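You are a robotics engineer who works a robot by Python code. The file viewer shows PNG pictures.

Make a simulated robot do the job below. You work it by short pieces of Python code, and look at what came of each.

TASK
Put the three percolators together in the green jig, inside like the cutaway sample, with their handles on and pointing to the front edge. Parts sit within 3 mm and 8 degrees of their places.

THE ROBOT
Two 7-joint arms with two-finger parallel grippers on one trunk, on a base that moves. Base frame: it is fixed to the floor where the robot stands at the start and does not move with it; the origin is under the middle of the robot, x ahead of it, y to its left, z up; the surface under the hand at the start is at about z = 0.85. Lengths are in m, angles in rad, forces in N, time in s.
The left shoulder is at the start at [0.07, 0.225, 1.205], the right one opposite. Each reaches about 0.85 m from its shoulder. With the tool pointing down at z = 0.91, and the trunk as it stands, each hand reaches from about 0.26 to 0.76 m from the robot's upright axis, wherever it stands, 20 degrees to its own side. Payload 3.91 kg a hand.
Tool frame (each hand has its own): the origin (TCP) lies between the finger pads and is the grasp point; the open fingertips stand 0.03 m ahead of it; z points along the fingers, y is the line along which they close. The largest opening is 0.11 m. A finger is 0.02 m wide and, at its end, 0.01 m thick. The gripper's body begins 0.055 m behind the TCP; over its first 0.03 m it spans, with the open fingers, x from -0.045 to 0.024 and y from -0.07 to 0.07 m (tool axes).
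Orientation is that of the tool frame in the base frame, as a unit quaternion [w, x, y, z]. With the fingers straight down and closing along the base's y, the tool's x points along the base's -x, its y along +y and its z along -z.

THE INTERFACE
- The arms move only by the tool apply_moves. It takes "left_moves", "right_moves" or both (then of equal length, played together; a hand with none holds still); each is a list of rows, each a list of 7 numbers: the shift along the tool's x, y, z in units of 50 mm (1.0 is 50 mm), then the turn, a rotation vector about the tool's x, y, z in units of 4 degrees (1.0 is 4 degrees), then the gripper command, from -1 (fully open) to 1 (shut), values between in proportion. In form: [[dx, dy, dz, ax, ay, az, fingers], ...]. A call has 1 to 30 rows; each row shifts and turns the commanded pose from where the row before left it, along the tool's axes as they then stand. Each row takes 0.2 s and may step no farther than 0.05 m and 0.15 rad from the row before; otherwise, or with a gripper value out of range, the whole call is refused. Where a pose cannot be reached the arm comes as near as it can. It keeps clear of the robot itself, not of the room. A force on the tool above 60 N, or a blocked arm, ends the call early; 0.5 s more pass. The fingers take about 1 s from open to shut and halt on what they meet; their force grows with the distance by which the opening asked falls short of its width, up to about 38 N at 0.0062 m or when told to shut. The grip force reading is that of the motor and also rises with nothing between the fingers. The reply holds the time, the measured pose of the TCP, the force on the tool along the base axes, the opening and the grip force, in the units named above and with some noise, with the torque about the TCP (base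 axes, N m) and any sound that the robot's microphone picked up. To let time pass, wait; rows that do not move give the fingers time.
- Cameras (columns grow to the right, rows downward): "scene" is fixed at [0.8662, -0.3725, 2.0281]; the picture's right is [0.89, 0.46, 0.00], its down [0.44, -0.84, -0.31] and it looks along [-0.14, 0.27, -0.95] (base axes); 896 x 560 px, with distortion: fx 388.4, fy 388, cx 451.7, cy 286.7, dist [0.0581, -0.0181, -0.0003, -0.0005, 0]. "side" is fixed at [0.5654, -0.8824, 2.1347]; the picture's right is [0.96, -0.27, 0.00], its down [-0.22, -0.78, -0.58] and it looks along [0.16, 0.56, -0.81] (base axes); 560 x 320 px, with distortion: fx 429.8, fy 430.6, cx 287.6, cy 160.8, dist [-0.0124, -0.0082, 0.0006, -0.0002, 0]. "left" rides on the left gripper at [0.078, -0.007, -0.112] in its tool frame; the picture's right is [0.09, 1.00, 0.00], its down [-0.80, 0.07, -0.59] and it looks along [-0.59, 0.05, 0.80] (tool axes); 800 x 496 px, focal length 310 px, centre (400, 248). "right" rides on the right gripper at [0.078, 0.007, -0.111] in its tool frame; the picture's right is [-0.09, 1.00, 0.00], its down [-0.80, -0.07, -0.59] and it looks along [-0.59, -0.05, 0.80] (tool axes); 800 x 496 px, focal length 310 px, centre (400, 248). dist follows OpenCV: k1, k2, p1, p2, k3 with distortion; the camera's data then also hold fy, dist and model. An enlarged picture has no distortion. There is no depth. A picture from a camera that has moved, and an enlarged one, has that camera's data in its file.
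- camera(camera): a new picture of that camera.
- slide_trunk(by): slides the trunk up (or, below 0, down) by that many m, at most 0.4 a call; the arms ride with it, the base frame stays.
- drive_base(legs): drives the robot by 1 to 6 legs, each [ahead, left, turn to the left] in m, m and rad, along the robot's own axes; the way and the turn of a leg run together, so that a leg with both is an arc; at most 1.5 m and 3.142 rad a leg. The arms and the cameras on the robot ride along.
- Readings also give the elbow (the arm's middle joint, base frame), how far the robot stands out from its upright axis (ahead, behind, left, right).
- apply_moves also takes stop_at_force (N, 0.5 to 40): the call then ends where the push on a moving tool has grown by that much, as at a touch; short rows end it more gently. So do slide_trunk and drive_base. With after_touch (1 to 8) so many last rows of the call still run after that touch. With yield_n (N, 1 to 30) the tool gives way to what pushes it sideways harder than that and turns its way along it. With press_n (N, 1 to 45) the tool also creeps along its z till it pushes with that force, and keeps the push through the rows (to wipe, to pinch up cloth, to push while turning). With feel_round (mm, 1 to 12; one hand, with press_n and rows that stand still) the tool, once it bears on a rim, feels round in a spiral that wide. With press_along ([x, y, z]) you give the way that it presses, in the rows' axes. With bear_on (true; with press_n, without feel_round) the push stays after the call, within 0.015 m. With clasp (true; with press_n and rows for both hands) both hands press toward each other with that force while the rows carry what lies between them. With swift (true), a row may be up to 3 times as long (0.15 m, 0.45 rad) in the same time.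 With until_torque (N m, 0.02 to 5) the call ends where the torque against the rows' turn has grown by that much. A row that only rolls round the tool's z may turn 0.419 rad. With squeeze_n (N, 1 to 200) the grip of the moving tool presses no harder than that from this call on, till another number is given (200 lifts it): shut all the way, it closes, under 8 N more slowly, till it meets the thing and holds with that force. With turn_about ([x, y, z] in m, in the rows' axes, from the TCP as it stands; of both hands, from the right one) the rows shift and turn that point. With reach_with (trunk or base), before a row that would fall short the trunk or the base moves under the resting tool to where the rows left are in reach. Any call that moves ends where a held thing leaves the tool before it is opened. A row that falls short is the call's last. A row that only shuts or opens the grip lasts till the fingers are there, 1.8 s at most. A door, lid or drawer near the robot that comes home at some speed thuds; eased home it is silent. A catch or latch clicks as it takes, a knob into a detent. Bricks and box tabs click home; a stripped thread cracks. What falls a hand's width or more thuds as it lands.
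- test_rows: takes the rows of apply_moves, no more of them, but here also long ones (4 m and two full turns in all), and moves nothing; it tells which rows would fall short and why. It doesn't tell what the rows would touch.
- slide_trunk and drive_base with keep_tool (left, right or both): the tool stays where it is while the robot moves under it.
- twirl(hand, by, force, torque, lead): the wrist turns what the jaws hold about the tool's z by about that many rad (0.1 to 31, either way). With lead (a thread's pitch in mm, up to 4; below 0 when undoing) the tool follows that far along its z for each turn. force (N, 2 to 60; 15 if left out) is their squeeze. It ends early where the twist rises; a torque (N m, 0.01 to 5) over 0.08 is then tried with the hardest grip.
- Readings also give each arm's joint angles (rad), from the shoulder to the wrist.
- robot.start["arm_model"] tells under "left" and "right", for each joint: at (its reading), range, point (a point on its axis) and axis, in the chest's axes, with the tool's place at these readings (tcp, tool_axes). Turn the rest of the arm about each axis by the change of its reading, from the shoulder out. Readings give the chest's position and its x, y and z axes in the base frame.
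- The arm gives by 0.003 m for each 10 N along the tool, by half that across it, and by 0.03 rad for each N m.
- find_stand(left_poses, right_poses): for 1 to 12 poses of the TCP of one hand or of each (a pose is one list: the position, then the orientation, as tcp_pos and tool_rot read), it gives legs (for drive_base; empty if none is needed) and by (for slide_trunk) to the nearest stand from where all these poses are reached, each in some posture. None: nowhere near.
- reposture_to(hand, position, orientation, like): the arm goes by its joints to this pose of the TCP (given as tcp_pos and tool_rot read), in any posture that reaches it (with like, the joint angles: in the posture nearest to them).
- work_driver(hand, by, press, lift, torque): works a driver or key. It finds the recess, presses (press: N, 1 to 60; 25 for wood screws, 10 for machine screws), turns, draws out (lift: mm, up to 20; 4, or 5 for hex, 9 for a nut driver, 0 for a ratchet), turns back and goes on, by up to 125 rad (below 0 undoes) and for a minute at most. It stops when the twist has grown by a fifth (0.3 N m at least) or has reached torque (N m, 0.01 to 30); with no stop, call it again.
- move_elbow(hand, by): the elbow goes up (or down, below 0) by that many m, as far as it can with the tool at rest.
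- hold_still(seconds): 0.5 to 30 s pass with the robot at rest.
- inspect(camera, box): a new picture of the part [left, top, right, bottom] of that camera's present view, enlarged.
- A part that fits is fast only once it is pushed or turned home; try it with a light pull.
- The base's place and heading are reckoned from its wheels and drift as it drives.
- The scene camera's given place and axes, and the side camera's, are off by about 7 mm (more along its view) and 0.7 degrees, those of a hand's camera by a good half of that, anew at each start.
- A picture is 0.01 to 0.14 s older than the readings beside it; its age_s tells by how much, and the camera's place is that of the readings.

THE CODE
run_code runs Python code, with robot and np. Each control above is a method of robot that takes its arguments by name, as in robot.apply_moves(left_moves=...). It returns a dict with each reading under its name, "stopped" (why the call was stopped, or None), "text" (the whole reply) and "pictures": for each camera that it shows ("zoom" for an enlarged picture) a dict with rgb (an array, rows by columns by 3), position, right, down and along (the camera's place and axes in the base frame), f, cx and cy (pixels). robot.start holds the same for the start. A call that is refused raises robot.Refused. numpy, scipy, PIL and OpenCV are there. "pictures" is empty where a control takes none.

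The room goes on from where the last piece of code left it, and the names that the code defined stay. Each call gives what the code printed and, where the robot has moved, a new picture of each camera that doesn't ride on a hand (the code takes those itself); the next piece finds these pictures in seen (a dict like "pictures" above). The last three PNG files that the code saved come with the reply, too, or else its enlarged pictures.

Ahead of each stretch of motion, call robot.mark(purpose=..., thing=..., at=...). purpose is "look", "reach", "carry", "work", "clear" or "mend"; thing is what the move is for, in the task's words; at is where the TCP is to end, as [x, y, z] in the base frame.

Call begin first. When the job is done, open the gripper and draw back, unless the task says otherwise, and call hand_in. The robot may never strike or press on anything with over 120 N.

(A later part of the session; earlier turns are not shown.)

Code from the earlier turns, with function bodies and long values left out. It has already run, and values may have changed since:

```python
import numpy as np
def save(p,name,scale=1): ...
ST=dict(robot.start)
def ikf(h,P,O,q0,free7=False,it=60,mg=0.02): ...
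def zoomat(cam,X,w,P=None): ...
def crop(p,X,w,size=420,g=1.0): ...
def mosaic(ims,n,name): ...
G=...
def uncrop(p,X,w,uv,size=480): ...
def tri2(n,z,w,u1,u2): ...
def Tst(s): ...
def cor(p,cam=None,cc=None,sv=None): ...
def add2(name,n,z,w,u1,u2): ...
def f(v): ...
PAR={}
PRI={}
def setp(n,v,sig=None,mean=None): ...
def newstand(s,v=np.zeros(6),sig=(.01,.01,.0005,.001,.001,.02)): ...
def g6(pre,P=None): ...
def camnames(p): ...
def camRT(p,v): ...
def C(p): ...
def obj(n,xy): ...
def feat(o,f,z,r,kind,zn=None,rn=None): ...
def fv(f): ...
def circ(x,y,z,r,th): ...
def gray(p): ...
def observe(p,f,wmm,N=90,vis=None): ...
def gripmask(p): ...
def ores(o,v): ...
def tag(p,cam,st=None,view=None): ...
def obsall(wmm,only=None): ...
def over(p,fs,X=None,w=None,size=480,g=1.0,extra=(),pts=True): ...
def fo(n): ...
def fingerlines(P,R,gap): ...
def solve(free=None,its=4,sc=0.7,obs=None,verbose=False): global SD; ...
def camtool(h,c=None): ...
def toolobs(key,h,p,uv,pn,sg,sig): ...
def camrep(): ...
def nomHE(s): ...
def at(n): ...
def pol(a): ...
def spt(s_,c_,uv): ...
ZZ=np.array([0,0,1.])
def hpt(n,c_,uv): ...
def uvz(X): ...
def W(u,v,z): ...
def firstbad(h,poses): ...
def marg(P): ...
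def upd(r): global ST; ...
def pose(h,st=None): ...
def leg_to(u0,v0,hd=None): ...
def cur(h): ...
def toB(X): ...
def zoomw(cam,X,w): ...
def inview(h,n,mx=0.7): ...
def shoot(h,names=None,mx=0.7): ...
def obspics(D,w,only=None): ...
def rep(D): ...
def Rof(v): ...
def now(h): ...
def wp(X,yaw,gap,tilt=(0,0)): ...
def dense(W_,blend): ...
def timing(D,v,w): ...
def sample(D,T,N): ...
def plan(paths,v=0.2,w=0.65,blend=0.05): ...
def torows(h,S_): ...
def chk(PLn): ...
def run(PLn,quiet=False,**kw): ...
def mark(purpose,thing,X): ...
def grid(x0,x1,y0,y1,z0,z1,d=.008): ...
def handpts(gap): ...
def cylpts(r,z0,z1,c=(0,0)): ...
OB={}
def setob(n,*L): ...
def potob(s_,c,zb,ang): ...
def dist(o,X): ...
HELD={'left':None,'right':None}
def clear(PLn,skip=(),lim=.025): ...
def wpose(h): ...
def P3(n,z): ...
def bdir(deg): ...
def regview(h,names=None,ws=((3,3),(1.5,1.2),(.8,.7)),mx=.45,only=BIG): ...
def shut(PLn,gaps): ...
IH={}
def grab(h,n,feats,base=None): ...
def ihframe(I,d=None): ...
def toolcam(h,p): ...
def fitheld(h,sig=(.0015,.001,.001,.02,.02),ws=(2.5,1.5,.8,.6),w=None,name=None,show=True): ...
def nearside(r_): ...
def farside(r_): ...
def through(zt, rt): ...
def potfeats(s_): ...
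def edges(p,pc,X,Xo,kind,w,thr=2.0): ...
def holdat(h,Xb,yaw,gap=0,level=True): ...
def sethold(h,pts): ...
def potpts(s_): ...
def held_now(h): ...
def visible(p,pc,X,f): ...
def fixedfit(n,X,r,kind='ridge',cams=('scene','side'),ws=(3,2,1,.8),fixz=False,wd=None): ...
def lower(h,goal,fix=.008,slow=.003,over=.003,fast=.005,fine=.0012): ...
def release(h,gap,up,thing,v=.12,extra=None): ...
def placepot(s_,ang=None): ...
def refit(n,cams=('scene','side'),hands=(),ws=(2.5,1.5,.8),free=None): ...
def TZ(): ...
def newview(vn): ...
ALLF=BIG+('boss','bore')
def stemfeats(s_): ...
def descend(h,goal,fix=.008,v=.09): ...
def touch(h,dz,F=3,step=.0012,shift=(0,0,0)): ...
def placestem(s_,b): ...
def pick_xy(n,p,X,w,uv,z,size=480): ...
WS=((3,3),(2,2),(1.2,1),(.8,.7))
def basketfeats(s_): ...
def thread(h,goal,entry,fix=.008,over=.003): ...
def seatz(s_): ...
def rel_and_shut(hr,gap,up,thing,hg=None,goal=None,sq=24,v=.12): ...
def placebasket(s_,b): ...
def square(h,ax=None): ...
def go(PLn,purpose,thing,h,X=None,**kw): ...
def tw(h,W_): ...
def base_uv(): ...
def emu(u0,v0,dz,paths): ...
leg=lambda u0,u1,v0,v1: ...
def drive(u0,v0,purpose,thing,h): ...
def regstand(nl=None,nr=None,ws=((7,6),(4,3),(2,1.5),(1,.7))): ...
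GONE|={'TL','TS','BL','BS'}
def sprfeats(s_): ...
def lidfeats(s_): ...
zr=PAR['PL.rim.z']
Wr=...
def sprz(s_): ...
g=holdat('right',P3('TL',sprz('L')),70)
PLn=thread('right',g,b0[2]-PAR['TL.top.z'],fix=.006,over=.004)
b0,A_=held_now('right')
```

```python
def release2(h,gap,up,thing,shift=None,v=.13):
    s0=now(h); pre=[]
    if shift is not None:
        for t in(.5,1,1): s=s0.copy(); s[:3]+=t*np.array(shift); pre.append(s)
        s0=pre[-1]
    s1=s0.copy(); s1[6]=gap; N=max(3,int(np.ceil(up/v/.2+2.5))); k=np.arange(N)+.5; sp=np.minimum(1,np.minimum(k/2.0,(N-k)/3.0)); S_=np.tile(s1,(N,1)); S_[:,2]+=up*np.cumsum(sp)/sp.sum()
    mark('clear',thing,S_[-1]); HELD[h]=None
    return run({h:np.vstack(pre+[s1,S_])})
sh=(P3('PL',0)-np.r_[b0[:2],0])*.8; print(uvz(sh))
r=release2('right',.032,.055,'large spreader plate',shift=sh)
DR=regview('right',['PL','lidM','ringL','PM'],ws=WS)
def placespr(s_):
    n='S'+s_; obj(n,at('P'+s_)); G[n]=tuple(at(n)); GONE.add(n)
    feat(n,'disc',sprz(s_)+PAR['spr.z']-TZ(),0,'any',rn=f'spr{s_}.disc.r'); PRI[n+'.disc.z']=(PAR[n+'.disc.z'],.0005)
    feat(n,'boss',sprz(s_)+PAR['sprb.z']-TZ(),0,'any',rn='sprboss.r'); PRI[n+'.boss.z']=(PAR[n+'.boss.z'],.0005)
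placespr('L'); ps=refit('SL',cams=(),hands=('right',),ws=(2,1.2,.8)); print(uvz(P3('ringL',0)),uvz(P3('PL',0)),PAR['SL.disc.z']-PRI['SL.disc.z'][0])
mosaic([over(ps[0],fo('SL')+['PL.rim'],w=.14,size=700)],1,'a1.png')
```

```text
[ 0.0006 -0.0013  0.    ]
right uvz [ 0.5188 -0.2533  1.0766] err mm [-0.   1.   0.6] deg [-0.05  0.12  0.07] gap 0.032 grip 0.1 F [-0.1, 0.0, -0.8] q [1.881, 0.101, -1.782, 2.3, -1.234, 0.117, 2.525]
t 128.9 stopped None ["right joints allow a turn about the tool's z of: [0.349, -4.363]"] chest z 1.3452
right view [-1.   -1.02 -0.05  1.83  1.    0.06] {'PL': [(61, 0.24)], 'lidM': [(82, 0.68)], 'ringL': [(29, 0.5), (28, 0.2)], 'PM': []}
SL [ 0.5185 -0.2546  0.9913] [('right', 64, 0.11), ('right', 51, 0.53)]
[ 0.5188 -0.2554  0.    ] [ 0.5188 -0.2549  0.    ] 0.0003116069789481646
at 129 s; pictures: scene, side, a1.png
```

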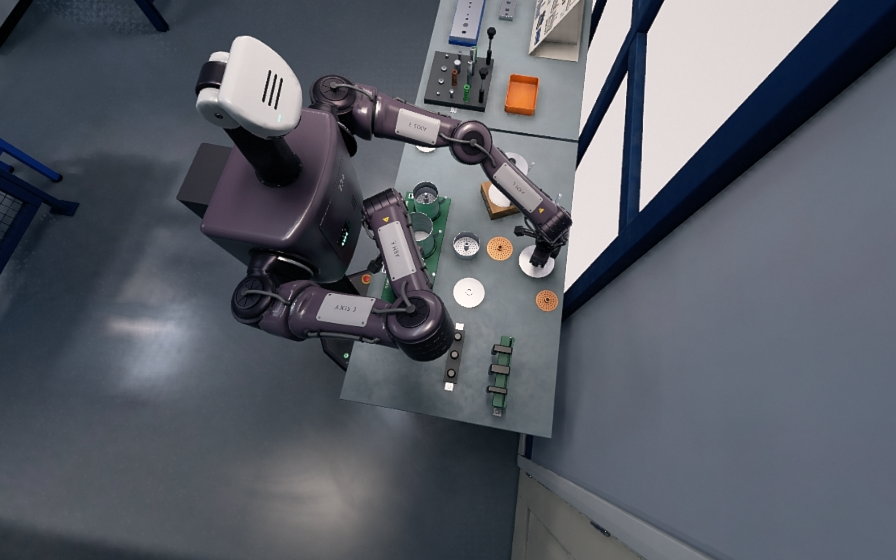

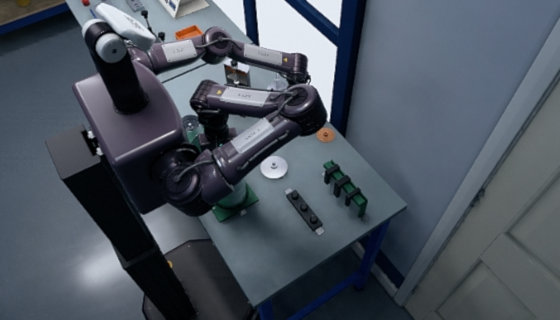

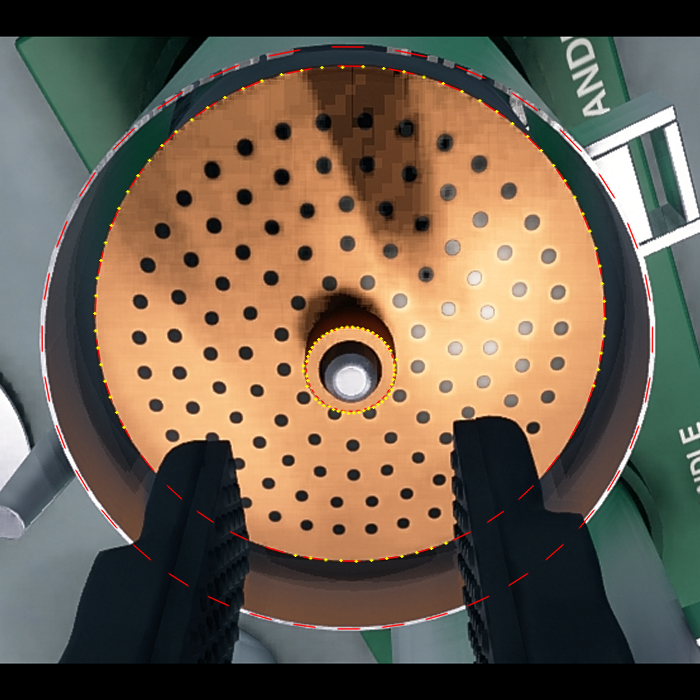

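```python
DL=regview('left',['stemM'],ws=WS)
b0,_=held_now('left'); zr=PAR['PL.rim.z']
Wl=[holdat('left',b0+[0,0,.10],-15),holdat('left',W(.74,-.14,1.045),-35),holdat('left',P3('PL',zr+.045),-70),holdat('left',P3('PL',zr+.005),-70)]
gK=P3('k1',PAR['k.z']+.016)
Wr=[wp(W(.61,-.36,1.085),65,.04),wp(gK+.12*ZZ,60,.046),wp(gK+.024*ZZ,60,.046)]
PLn=plan({'left':Wl,'right':Wr},v=.19,blend=.05); clear(PLn); chk(PLn)
```

```text
left view [ 0.04 -1.09 -1.63  0.02  0.53 -0.34] {'stemM': [(61, 0.06)]}
left near: {'hand-table': '13mm@0', 'held-table': '-1mm@0', 'held-PL': '8mm@18', 'hand-PL': '21mm@18'}
right near: {'hand-k1': '13mm@18'}
hand-hand 0.08
{'left': 18, 'right': 18} every row is in reach
at 129 s; pictures: scene, side, 599_zoom.png
```

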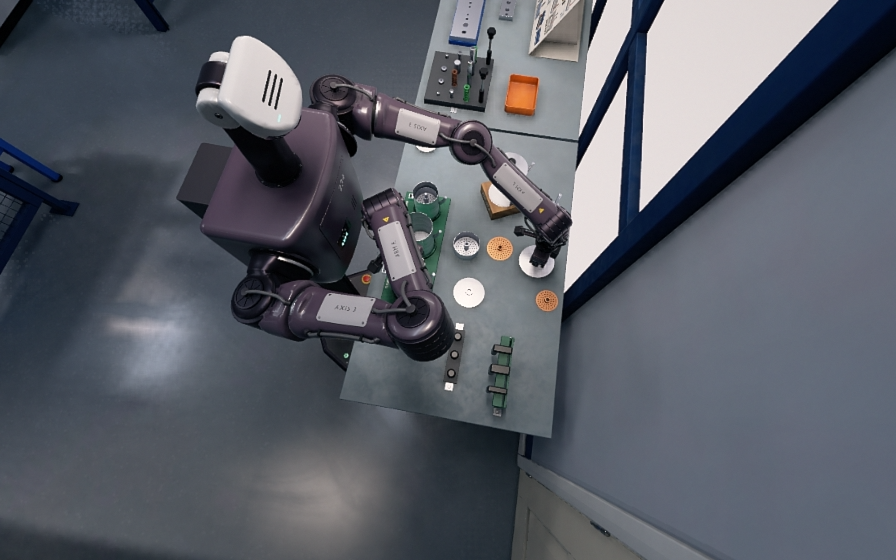

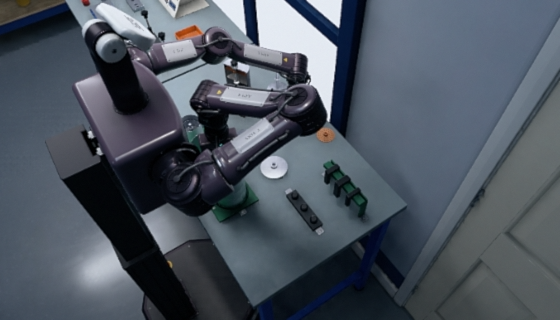

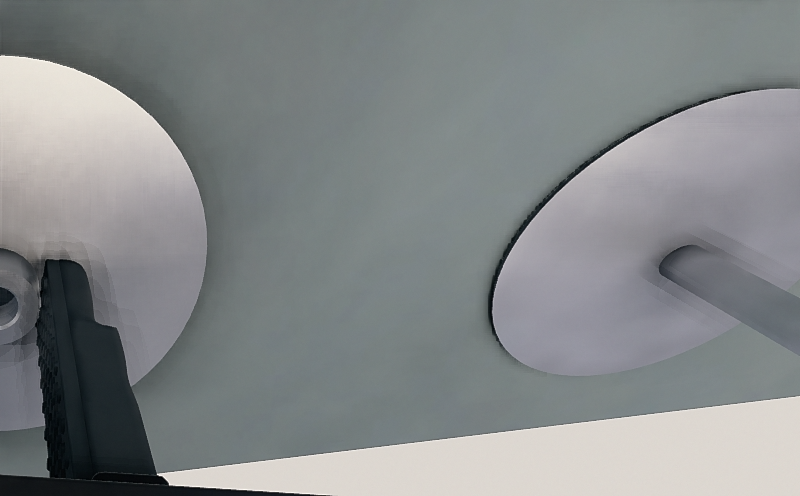

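```python
r=go(PLn,'carry','large lid','left')
fitheld('left',sig=(.001,.001,.0006,.004,.004),ws=(1.5,.8,.6))
save(ST['left_pic'],'l.png',1.3); save(ST['right_pic'],'r.png',1.3)
DL=regview('left',['PL','PM','lidM','ringL','basketM','sprM'],ws=((4,3),)+WS)
b0,A_=held_now('left'); print('offset from rim mm',(uvz(b0-P3('PL',PAR['PL.rim.z']))*1e3).round(1),'axis',uvz(A_[:,2]))
```

```text
left uvz [ 0.5202 -0.2553  1.058 ] err mm [ 1.7 -1.6 -0.9] deg [-0.23  0.3   0.17] gap 0.0231 grip 22.4 F [-0.4, -0.2, -1.1] q [1.904, 0.11, -1.88, 2.323, -1.155, 0.063, 2.525]
right uvz [ 0.6932 -0.3939  0.926 ] err mm [-0.4  1.   2. ] deg [ 0.21  0.28 -0.02] gap 0.0461 grip 0.1 F [-0.4, -0.1, 0.5] q [1.621, 0.527, -2.175, 1.829, -0.991, -0.103, 1.773]
t 133.7 stopped None ["left joints allow a turn about the tool's z of: [4.538, -0.524]", "right joints allow a turn about the tool's z of: [1.396, -4.887]"] chest z 1.3454
left lidL base in tool mm [-1.2 -0.1 43.3] axis [-0.0005  0.0017 -1.    ] chg [ 0.  -0.  -0.2  1.6 -0.9] sd [0.1 0.  0.1 2.3 3.2] [(74, 0.51), (45, 0.38), (28, 0.48)]
left view [-0.31 -0.59  0.26 -0.97  2.27 -0.84] {'PL': [(9, 0.31)], 'PM': [(16, 0.1)], 'lidM': [(67, 0.66)], 'ringL': [(29, 0.21), (31, 0.1)], 'basketM': [(55, 0.24)], 'sprM': [(42, 0.11)]}
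offset from rim mm [ 1.6 -1.2  3.8] axis [ 0.0008 -0.0041  1.    ]
at 134 s; pictures: scene, side, held_left.png, l.png, r.png
```

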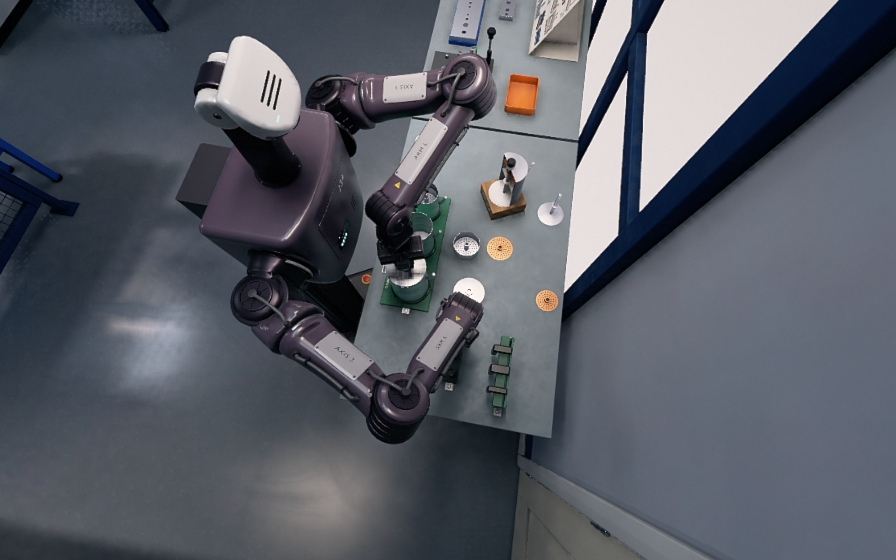

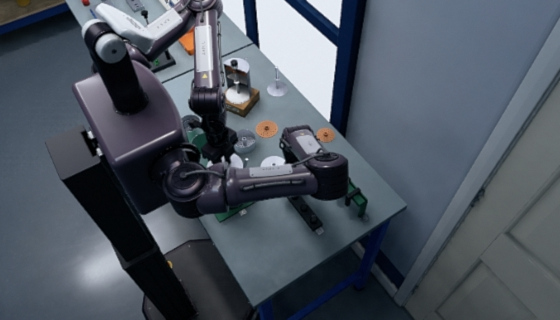

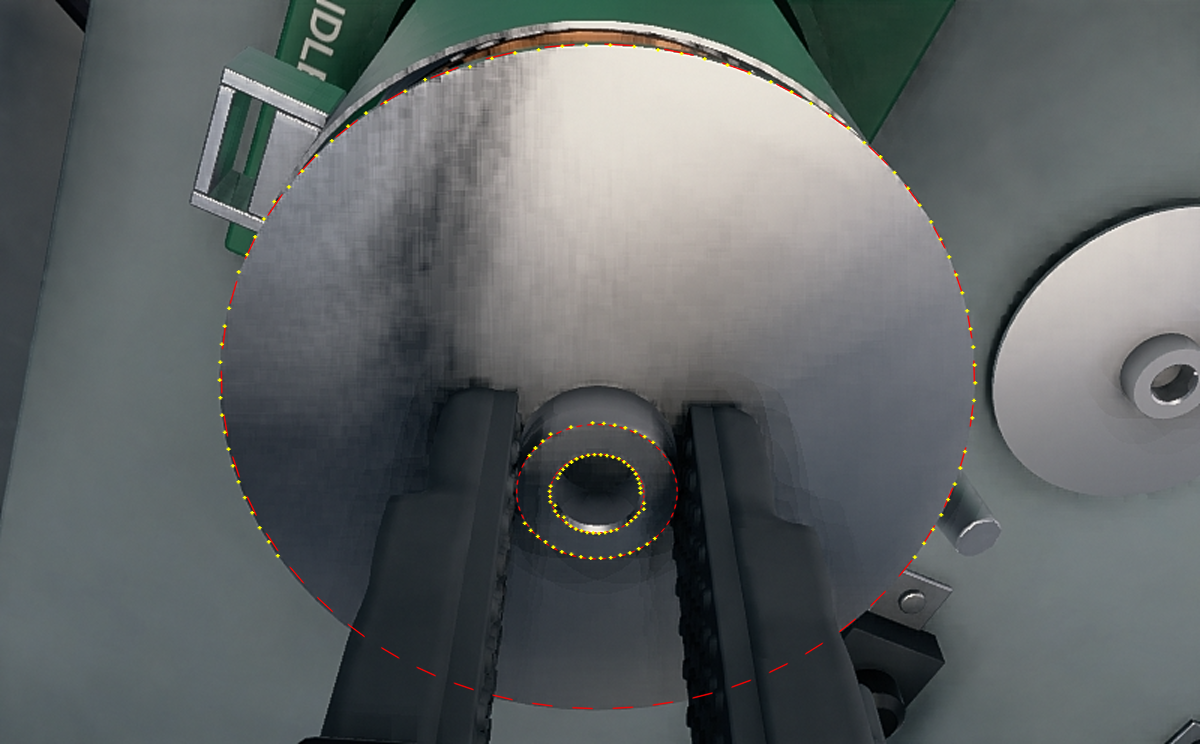

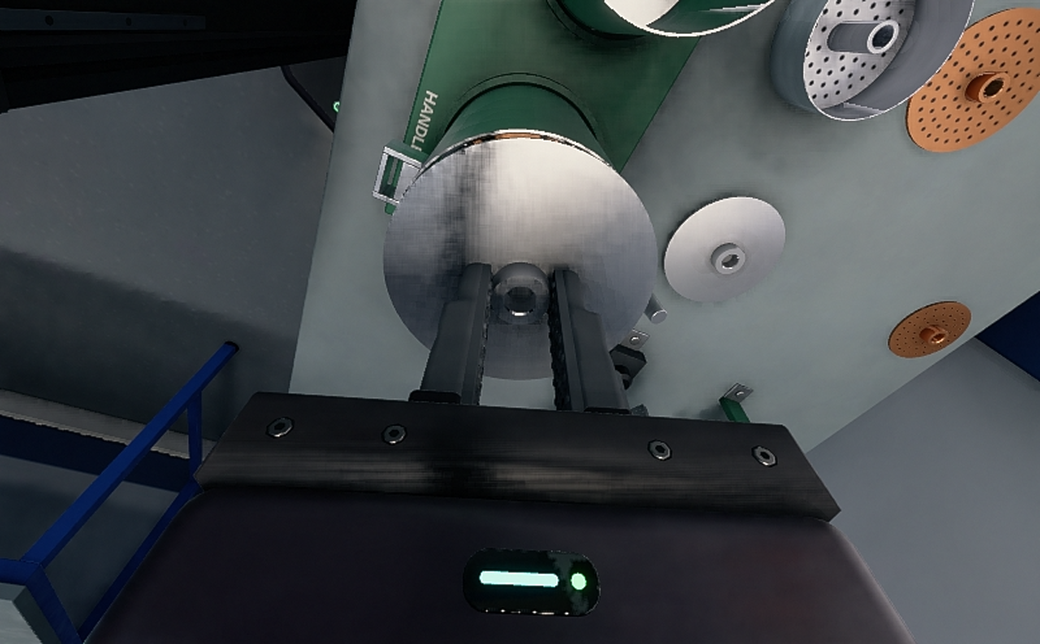

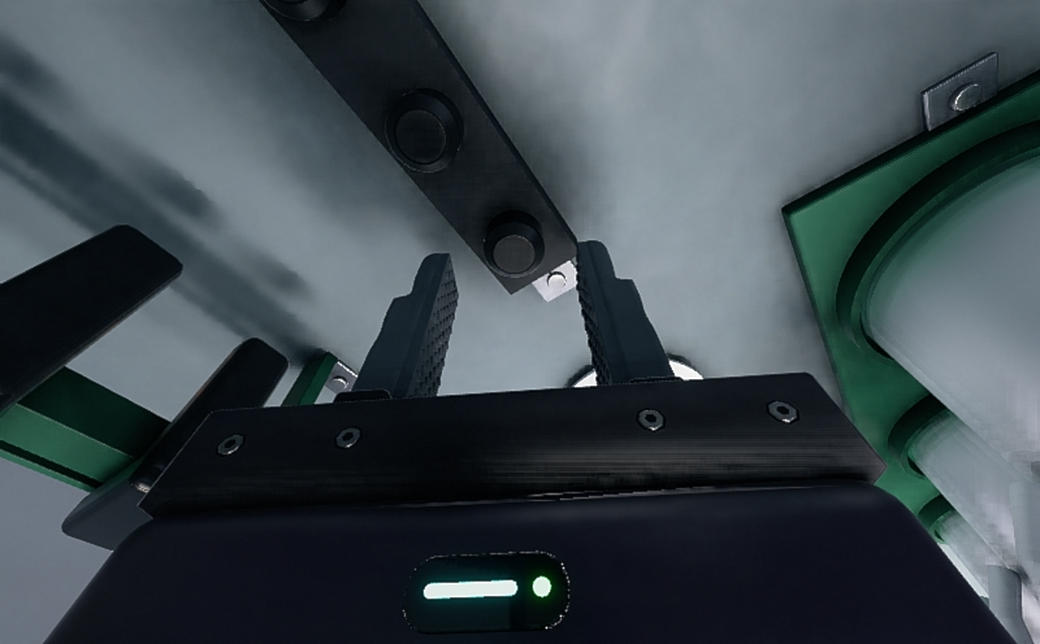

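```python
def ease(h,goal,free,over=.003,step=.0013):
    """sideways error out within the free drop, then slowly home"""
    s0=now(h); dz=s0[2]-goal[2]; z1=max(.001,free-.0012); zs=list(np.linspace(0,z1,4)[1:]); zs+=list(np.arange(z1+step,dz+over+step/2,step)); S_=[]
    for i,z in enumerate(zs):
        s=s0+(goal-s0)*min(1,(i+1)/2); s[2]=s0[2]-z; s[6]=goal[6]; S_.append(s)
    return {h:np.array(S_)}
square('left',ax=0)
b0,A_=held_now('left'); zr=PAR['PL.rim.z']
g=holdat('left',P3('PL',zr-.006),-70)
r=go(ease('left',g,b0[2]-zr),'carry','large lid','left',X=g,stop_at_force=4)
fitheld('left',sig=(.001,.001,.001,.02,.02),ws=(1.5,.8,.6))
DL=regview('left',['PM','lidM','ringL','basketM','sprM'],ws=WS)
b0,A_=held_now('left'); print('offset from rim mm',(uvz(b0-P3('PL',PAR['PL.rim.z']))*1e3).round(1),'axis',uvz(A_[:,2]),r['left_moment'])
save(zoomw('scene',b0,.2),'a1.png',1.2)
```

```text
left uvz [ 0.5183 -0.2543  1.0472] err mm [-0.2 -0.6  2.6] deg [-0.24 -0.24 -0.17] gap 0.0231 grip 22.9 F [1.0, 1.0, -1.1] q [1.878, 0.11, -1.909, 2.325, -1.141, 0.016, 2.519]
t 136.8 stopped stopped in row 11 (left hand): the force on the tool changed by as much as was asked; the commanded pose now lies on the row's line, as far along as the tool got ["left joints allow a turn about the tool's z of: [4.363, -0.349]", "stopped in row 11 (left hand): the force on the tool changed by as much as was asked; the commanded pose now lies on the row's line, as far along as the tool got"] chest z 1.3454
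left lidL base in tool mm [-1.2  0.  43.3] axis [-0.0026 -0.0052 -1.    ] chg [ 0.   0.1  0.1 -5.2  2.6] sd [0.1 0.1 0.1 2.9 5.2] [(73, 0.45), (48, 0.43), (28, 0.51)]
left view [ 0.3  -1.05 -0.17  1.35  1.41 -1.74] {'PM': [(18, 0.18)], 'lidM': [(62, 0.58)], 'ringL': [(29, 0.19), (31, 0.08)], 'basketM': [(56, 0.23)], 'sprM': [(33, 0.15)]}
offset from rim mm [ 0.   0.5 -7.3] axis [-0.0051 -0.0006  1.    ] [-0.01, -0.04, -0.04]
at 137 s; pictures: scene, side, held_left.png, a1.png
```

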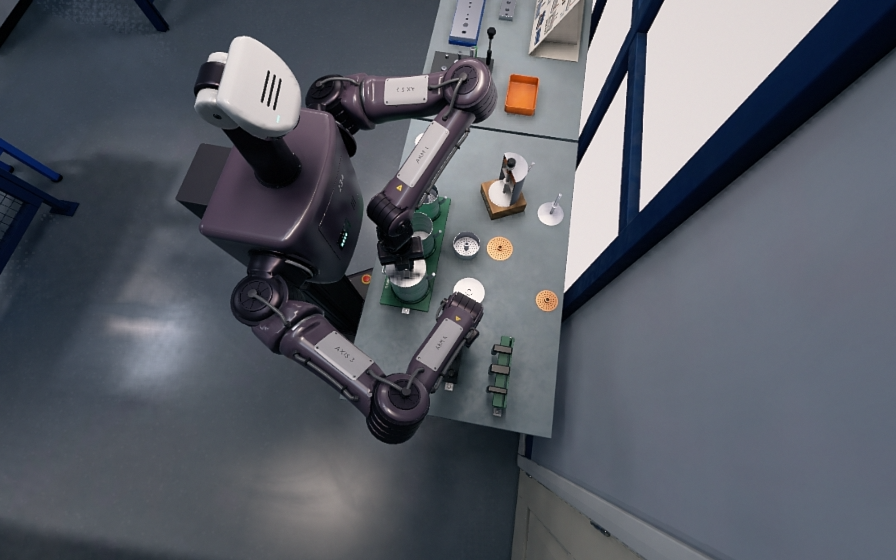

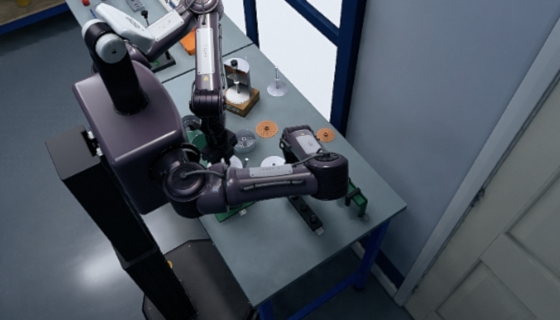

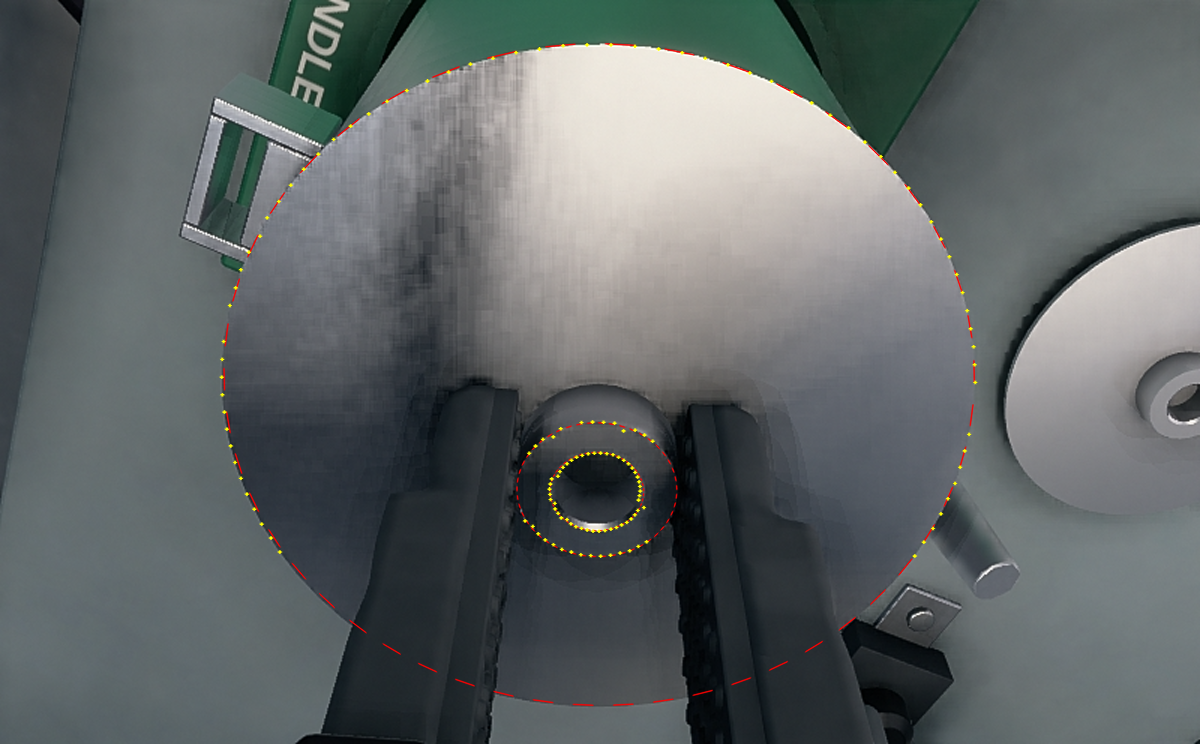

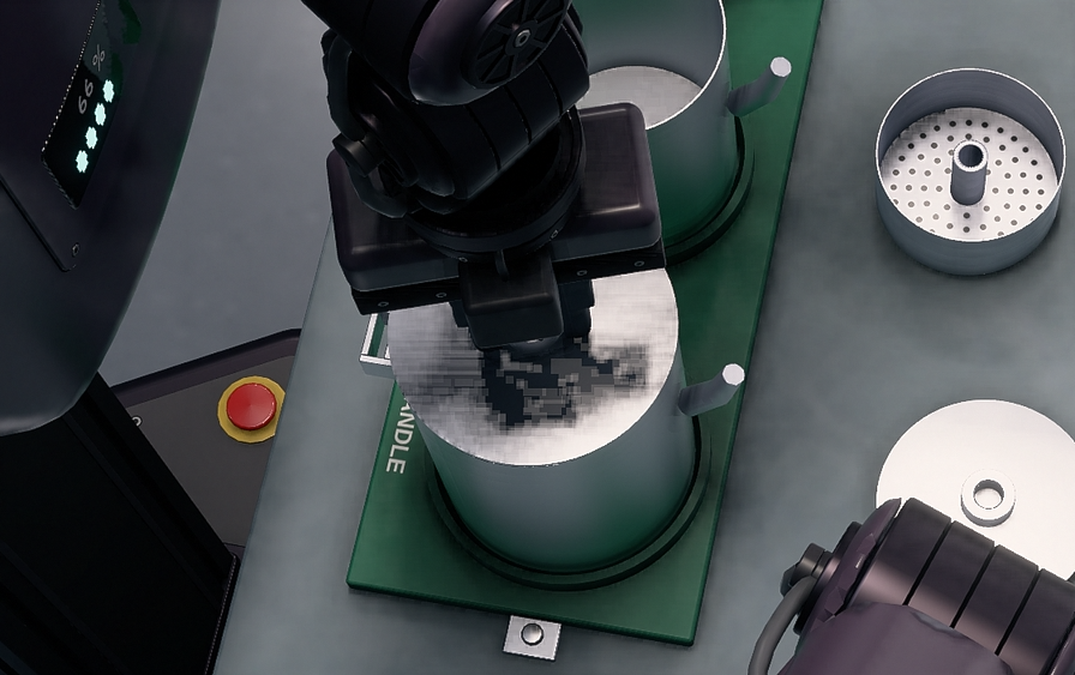

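```python
bD=b0.copy()
DR=regview('right',['ringL'],ws=((3,3),)+WS)
X=P3('k1',.878); pk=zoomw('right',X,.07); pk2=zoomw('right',P3('k2',.878),.07)
th=np.linspace(0,6.2832,60)
def knobl(n): return [circ(*at(n),PAR['k.z']-.004,.0125,th),circ(*at(n),PAR['k.z']-.018,.0125,th)]
mosaic([over(pk,['k1.top'],X,.05,700,.45,extra=knobl('k1')),over(pk2,['k2.top'],P3('k2',.878),.05,700,.45,extra=knobl('k2'))],2,'a1.png'); print(PAR['k.z']-TZ(),PAR['k.r'])
```

```text
right view [-0.27 -0.4   0.12  0.12 -0.09 -0.12] {'ringL': [(22, 0.08), (18, 0.09)]}
0.03348361370536923 0.008451041186717604
at 137 s; pictures: a1.png
```

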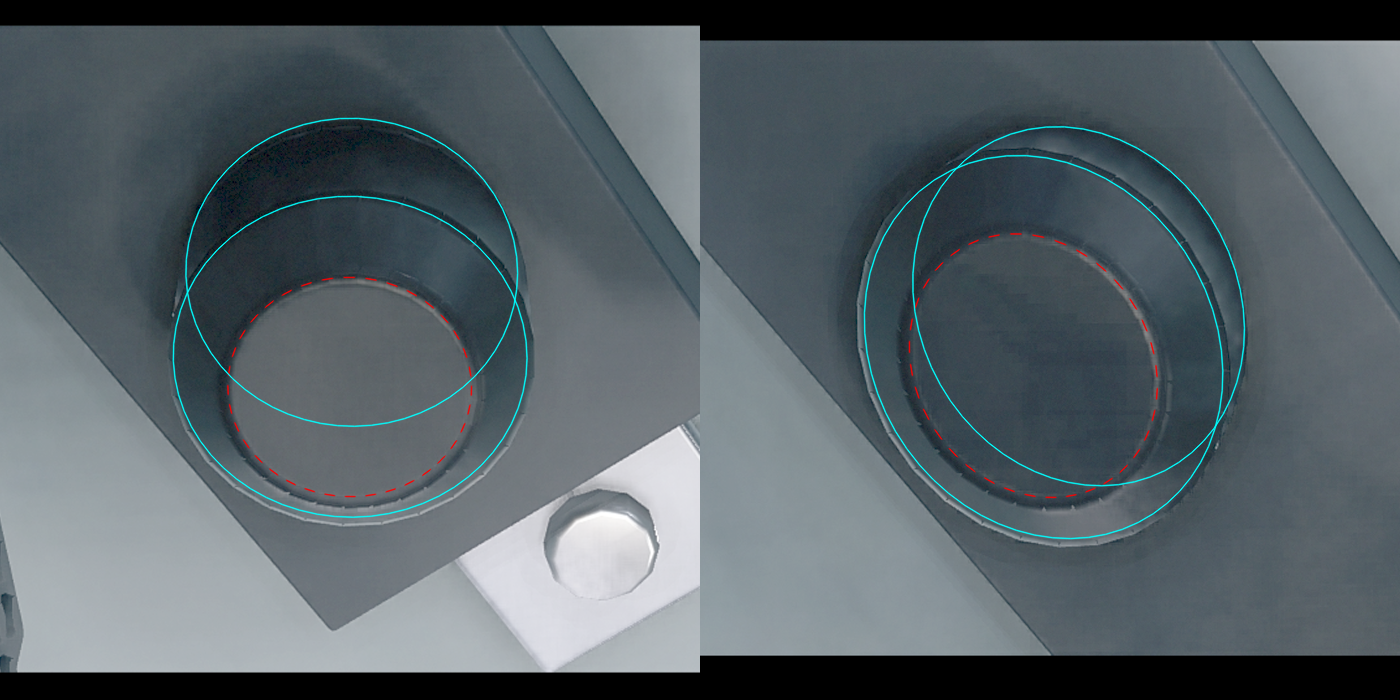

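```python
def rel_and_grab(hr,gap,up,thing,hg,goal,sq=28,v=.12,shift=None):
    s0=now(hr); s1=s0.copy(); s1[6]=gap; N=max(5,int(np.ceil(up/v/.2+2.5))); k=np.arange(N)+.5; sp=np.minimum(1,np.minimum(k/2.0,(N-k)/3.0)); Sr=np.tile(s1,(N,1)); Sr[:,2]+=up*np.cumsum(sp)/sp.sum()
    l0=now(hg); t=np.cumsum(sp)/sp.sum(); Sl=l0+(goal-l0)*t[:,None]; l1=goal.copy(); l1[6]=0
    mark('clear',thing,Sr[-1]); HELD[hr]=None
    return run({hr:np.vstack([s1,Sr,Sr[-1]]),hg:np.vstack([l0,Sl,l1])},squeeze_n=sq)
gK=P3('k1',PAR['k.z']+.0165)
r=rel_and_grab('left',.04,.04,'large lid','right',wp(gK,60,.046),sq=30)
DL=regview('left',['PM','lidM','ringL','basketM','sprM'],ws=WS)
def placelid(s_,b):
    n='D'+s_; obj(n,b[:2]); G[n]=tuple(b[:2]); dz=PAR[f'P{s_}.rim.z']-.007-TZ(); GONE.add('P'+s_)
    feat(n,'disc',PAR['lid.z']+dz,0,'any',rn=f'lid{s_}.disc.r'); feat(n,'boss',PAR['lidb.z']+dz,0,'any',rn='lidboss.r'); feat(n,'bore',0,0,'any',zn=n+'.boss.z',rn='lidbore.r')
    for k in('.disc.z','.boss.z'): PRI[n+k]=(PAR[n+k],.001)
    OB['D'+s_]=[('c',*b[:2],PAR[f'lid{s_}.disc.r'],PAR[n+'.disc.z']-.002,PAR[n+'.disc.z']+.003),('c',*b[:2],.0115,PAR[n+'.disc.z'],PAR[n+'.boss.z'])]
placelid('L',bD); ps=refit('DL',cams=('scene',),hands=('left',),ws=(1.5,1,.7)); print(uvz(P3('PL',PAR['PL.rim.z'])),PAR['DL.boss.z'])
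mosaic([over(p,fo('DL'),w=.14,size=600) for p in ps]+[over(zoomw('left',P3('DL',PAR['DL.boss.z']),.05),fo('DL'),P3('DL',PAR['DL.boss.z']),.04,600,.6)],3,'a1.png')
save(ST['right_pic'],'r.png',1.3)
```

```text
left uvz [ 0.5177 -0.2527  1.0866] err mm [-0.6  0.4 -0. ] deg [ 0.18 -0.02  0.15] gap 0.0404 grip 0.0 F [0.0, -0.3, 0.6] q [1.948, 0.159, -1.794, 2.368, -1.192, 0.141, 2.553]
right uvz [ 0.6939 -0.3952  0.9017] err mm [ 0.3 -0.3  1.1] deg [ 0.06 -0.12 -0.12] gap 0.0245 grip 28.1 F [-0.2, 0.1, 1.6] q [1.562, 0.501, -2.189, 1.766, -0.962, -0.126, 1.747]
t 140.2 stopped None ["left joints allow a turn about the tool's z of: [4.363, -0.349]", "right joints allow a turn about the tool's z of: [1.396, -4.887]"] chest z 1.3455
left view [-0.7  -0.79  0.38 -0.4   2.49 -1.21] {'PM': [(21, 0.05)], 'lidM': [(68, 0.67)], 'ringL': [(32, 0.25), (32, 0.1)], 'basketM': [(58, 0.24)], 'sprM': [(48, 0.15)]}
DL [ 0.5186 -0.2541  1.0118] [('scene', 64, 0.79), ('scene', 30, 0.27), ('scene', 21, 0.18), ('left', 55, 0.76), ('left', 61, 0.35), ('left', 27, 0.31)]
[ 0.5188 -0.2549  1.0105] 1.0263247782703127
at 140 s; pictures: scene, side, a1.png, r.png
```

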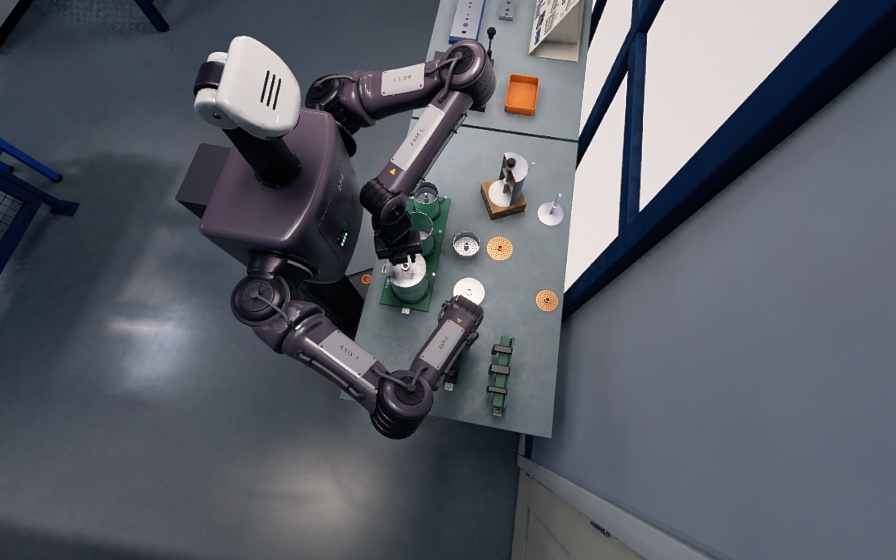

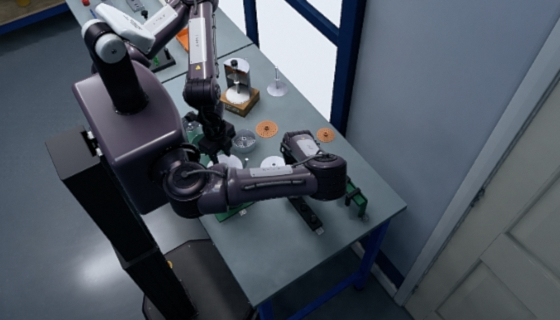

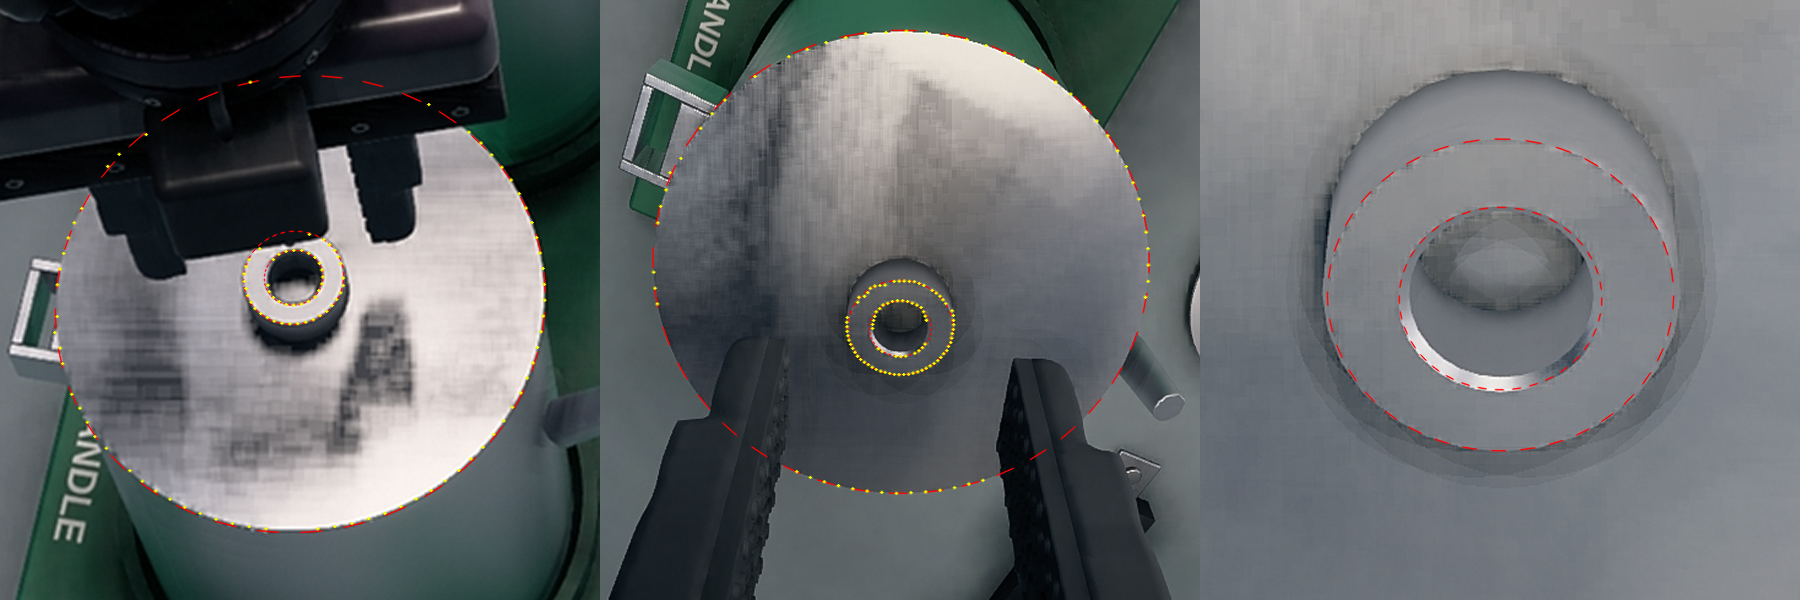

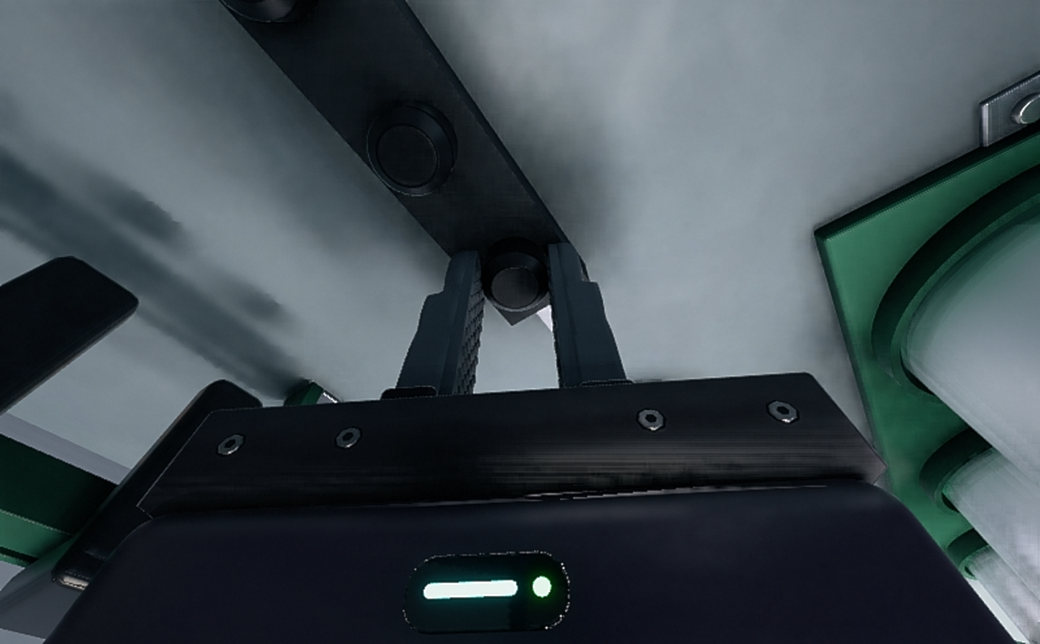

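```python
KH=.0165
def knobfeats(): return [(KH-.004,.013,'bout',farside(.013)),(0.0002,.013,'bout',nearside(.013))]
DR=regview('right',['ringL'],ws=((3,3),)+WS)
grab('right','k1',knobfeats(),base=P3('k1',PAR['k.z']-KH)); square('right',ax=0); print(ihframe(IH['right'])[0]*1e3)
IH['right']['o'][1]=0
sethold('right',np.vstack([cylpts(.013,0,KH),cylpts(.006,-.012,0)]))
b0,_=held_now('right'); zb=PAR['DL.boss.z']
Wr=[holdat('right',b0+[0,0,.07],60),holdat('right',W(.66,-.37,1.05),63),holdat('right',P3('DL',zb+.06),70),holdat('right',P3('DL',zb+.018),70)]
Wl=[wp(W(.54,-.19,1.115),-62,.04),wp(W(.60,0,1.13),-40,.034)]
PLn=plan({'left':Wl,'right':Wr},v=.17,blend={'left':.04,'right':.035}); clear(PLn); chk(PLn); print((uvz(PLn['right'][:,:3].T).T[:6]))
```

```text
right view [-0.04 -0.07 -0.11  0.    0.   -0.05] {'ringL': [(14, 0.11), (14, 0.15)]}
[-0.2429  0.5106 34.1261]
left near: {}
right near: {'hand-table': '21mm@0', 'held-table': '5mm@0', 'held-DL': '6mm@15', 'hand-DL': '22mm@15', 'held-PL': '23mm@15'}
hand-hand 0.116
{'left': 15, 'right': 15} left hand would fall short: row 7, 8 (row 7: joint 4, 5 at its end (1 is at the shoulder); short by 0.021 m and 0.035 rad; another posture of the arm reaches the last pose; with reach_with the robot looks for a place from which the rows are in reach)
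Traceback (most recent call last):
  File "code87", line 11, in <module>
    PLn=plan({'left':Wl,'right':Wr},v=.17,blend={'left':.04,'right':.035}); clear(PLn); chk(PLn); print((uvz(PLn['right'][:,:3].T).T[:6]))
                                                                                                         ~~~^^^^^^^^^^^^^^^^^^^^^^
  File "code25", line 4, in uvz
    def uvz(X): return np.array([X@U,X@V,X[2]])
                                 ~^~
ValueError: matmul: Input operand 1 has a mismatch in its core dimension 0, with gufunc signature (n?,k),(k,m?)->(n?,m?) (size 3 is different from 15)
at 140 s; pictures: scene, side, 641_zoom.png
```

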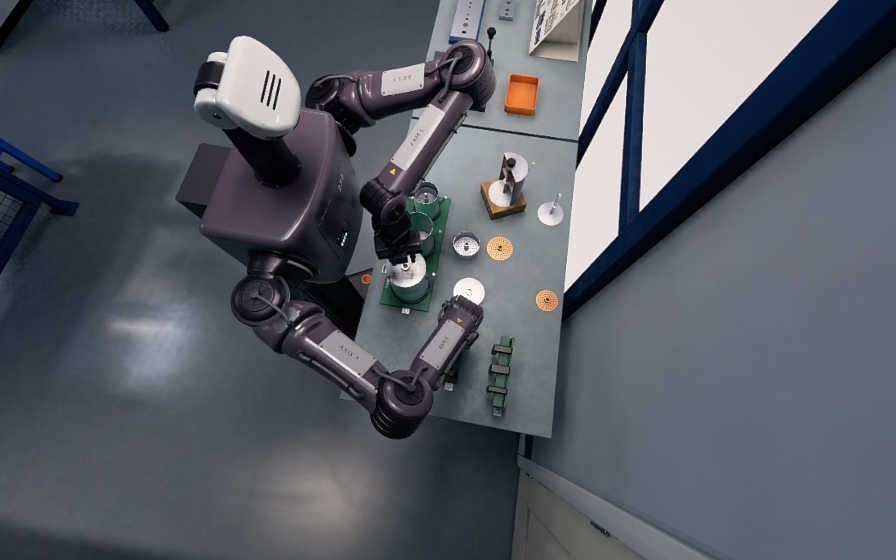

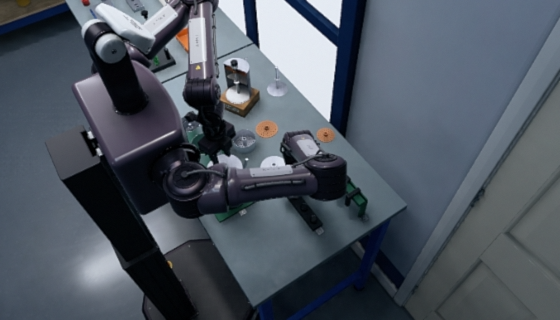

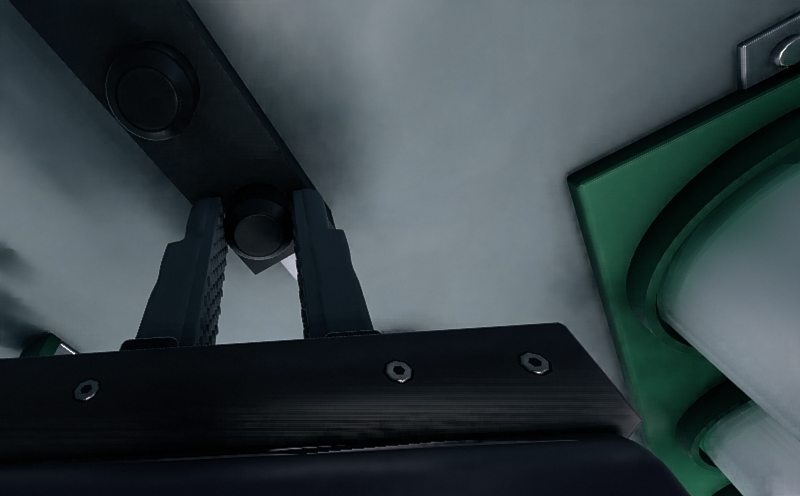

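```python
Wl=[wp(W(.61,-.19,1.115),-58,.04),wp(W(.645,-.02,1.135),-42,.034)]
PLn=plan({'left':Wl,'right':Wr},v=.16,blend={'left':.04,'right':.035}); clear(PLn)
print([uvz(s[:3]) for s in PLn['right'][:4]])
r=go(PLn,'carry','knob','right')
fitheld('right',sig=(.001,.0005,.0007,.002,.002),ws=(1.5,.8,.6))
DR=regview('right',['DL','lidM','ringL'],ws=((4,3),)+WS,only=ALLF)
b0,A_=held_now('right'); print('offset from boss mm',(uvz(b0-P3('DL',PAR['DL.boss.z']))*1e3).round(1),'axis',uvz(A_[:,2]))
DL=regview('left',['basketM','sprM','lidM','PM'],ws=((4,3),)+WS)
ext=[circ(*b0[:2],b0[2],.013,th),circ(*b0[:2],b0[2]-.01,.0058,th)]
mosaic([over(zoomw(c_,b0,.07),fo('DL'),b0,.07,600,.6,extra=ext) for c_ in('right','left','side','scene')],2,'a1.png')
```

```text
left near: {}
right near: {'hand-table': '21mm@0', 'held-table': '5mm@0', 'held-DL': '6mm@15', 'hand-DL': '22mm@15', 'held-PL': '23mm@15'}
hand-hand 0.084
[array([ 0.6939, -0.3953,  0.9097]), array([ 0.6939, -0.3953,  0.9337]), array([ 0.6922, -0.3941,  0.9655]), array([ 0.6862, -0.3897,  0.9966])]
left uvz [ 0.6468 -0.0219  1.1358] err mm [ 1.8 -1.9  0.8] deg [-0.44 -0.22 -0.03] gap 0.0344 grip 0.1 F [0.2, 0.2, 0.3] q [2.248, 1.061, -2.128, 2.295, -1.398, 0.267, 2.004]
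right uvz [ 0.5199 -0.255   1.0763] err mm [ 1.4 -0.7 -2.2] deg [-0.07  0.09  0.17] gap 0.0244 grip 27.8 F [-0.9, 0.0, 0.8] q [1.887, 0.11, -1.792, 2.306, -1.222, 0.108, 2.527]
t 144.4 stopped None ["left joints allow a turn about the tool's z of: [5.061, -0.873]", "right joints allow a turn about the tool's z of: [0.524, -4.538]"] chest z 1.3464
right k1 base in tool mm [-1.5 -0.2 34.9] axis [ 0.0003 -0.0002 -1.    ] chg [-1.2 -0.2  0.7 -0.2 -0.3] sd [0.1 0.  0.1 2.  2. ] [(14, 0.31), (14, 0.51)]
right view [ 0.27 -0.75 -0.69 -2.34  0.92  0.26] {'DL': [(65, 0.56), (16, 0.51)], 'lidM': [(81, 0.83), (27, 0.15), (60, 0.1)], 'ringL': [(27, 0.65), (29, 0.15)]}
offset from boss mm [ 1.2  0.1 15.4] axis [ 0.0023 -0.0052  1.    ]
left view [ 0.21 -1.55 -0.05  1.95  1.03 -1.72] {'basketM': [(66, 0.48)], 'sprM': [(39, 0.15)], 'lidM': [(23, 0.38)], 'PM': [(89, 0.19)]}
at 144 s; pictures: scene, side, held_right.png, a1.png
```

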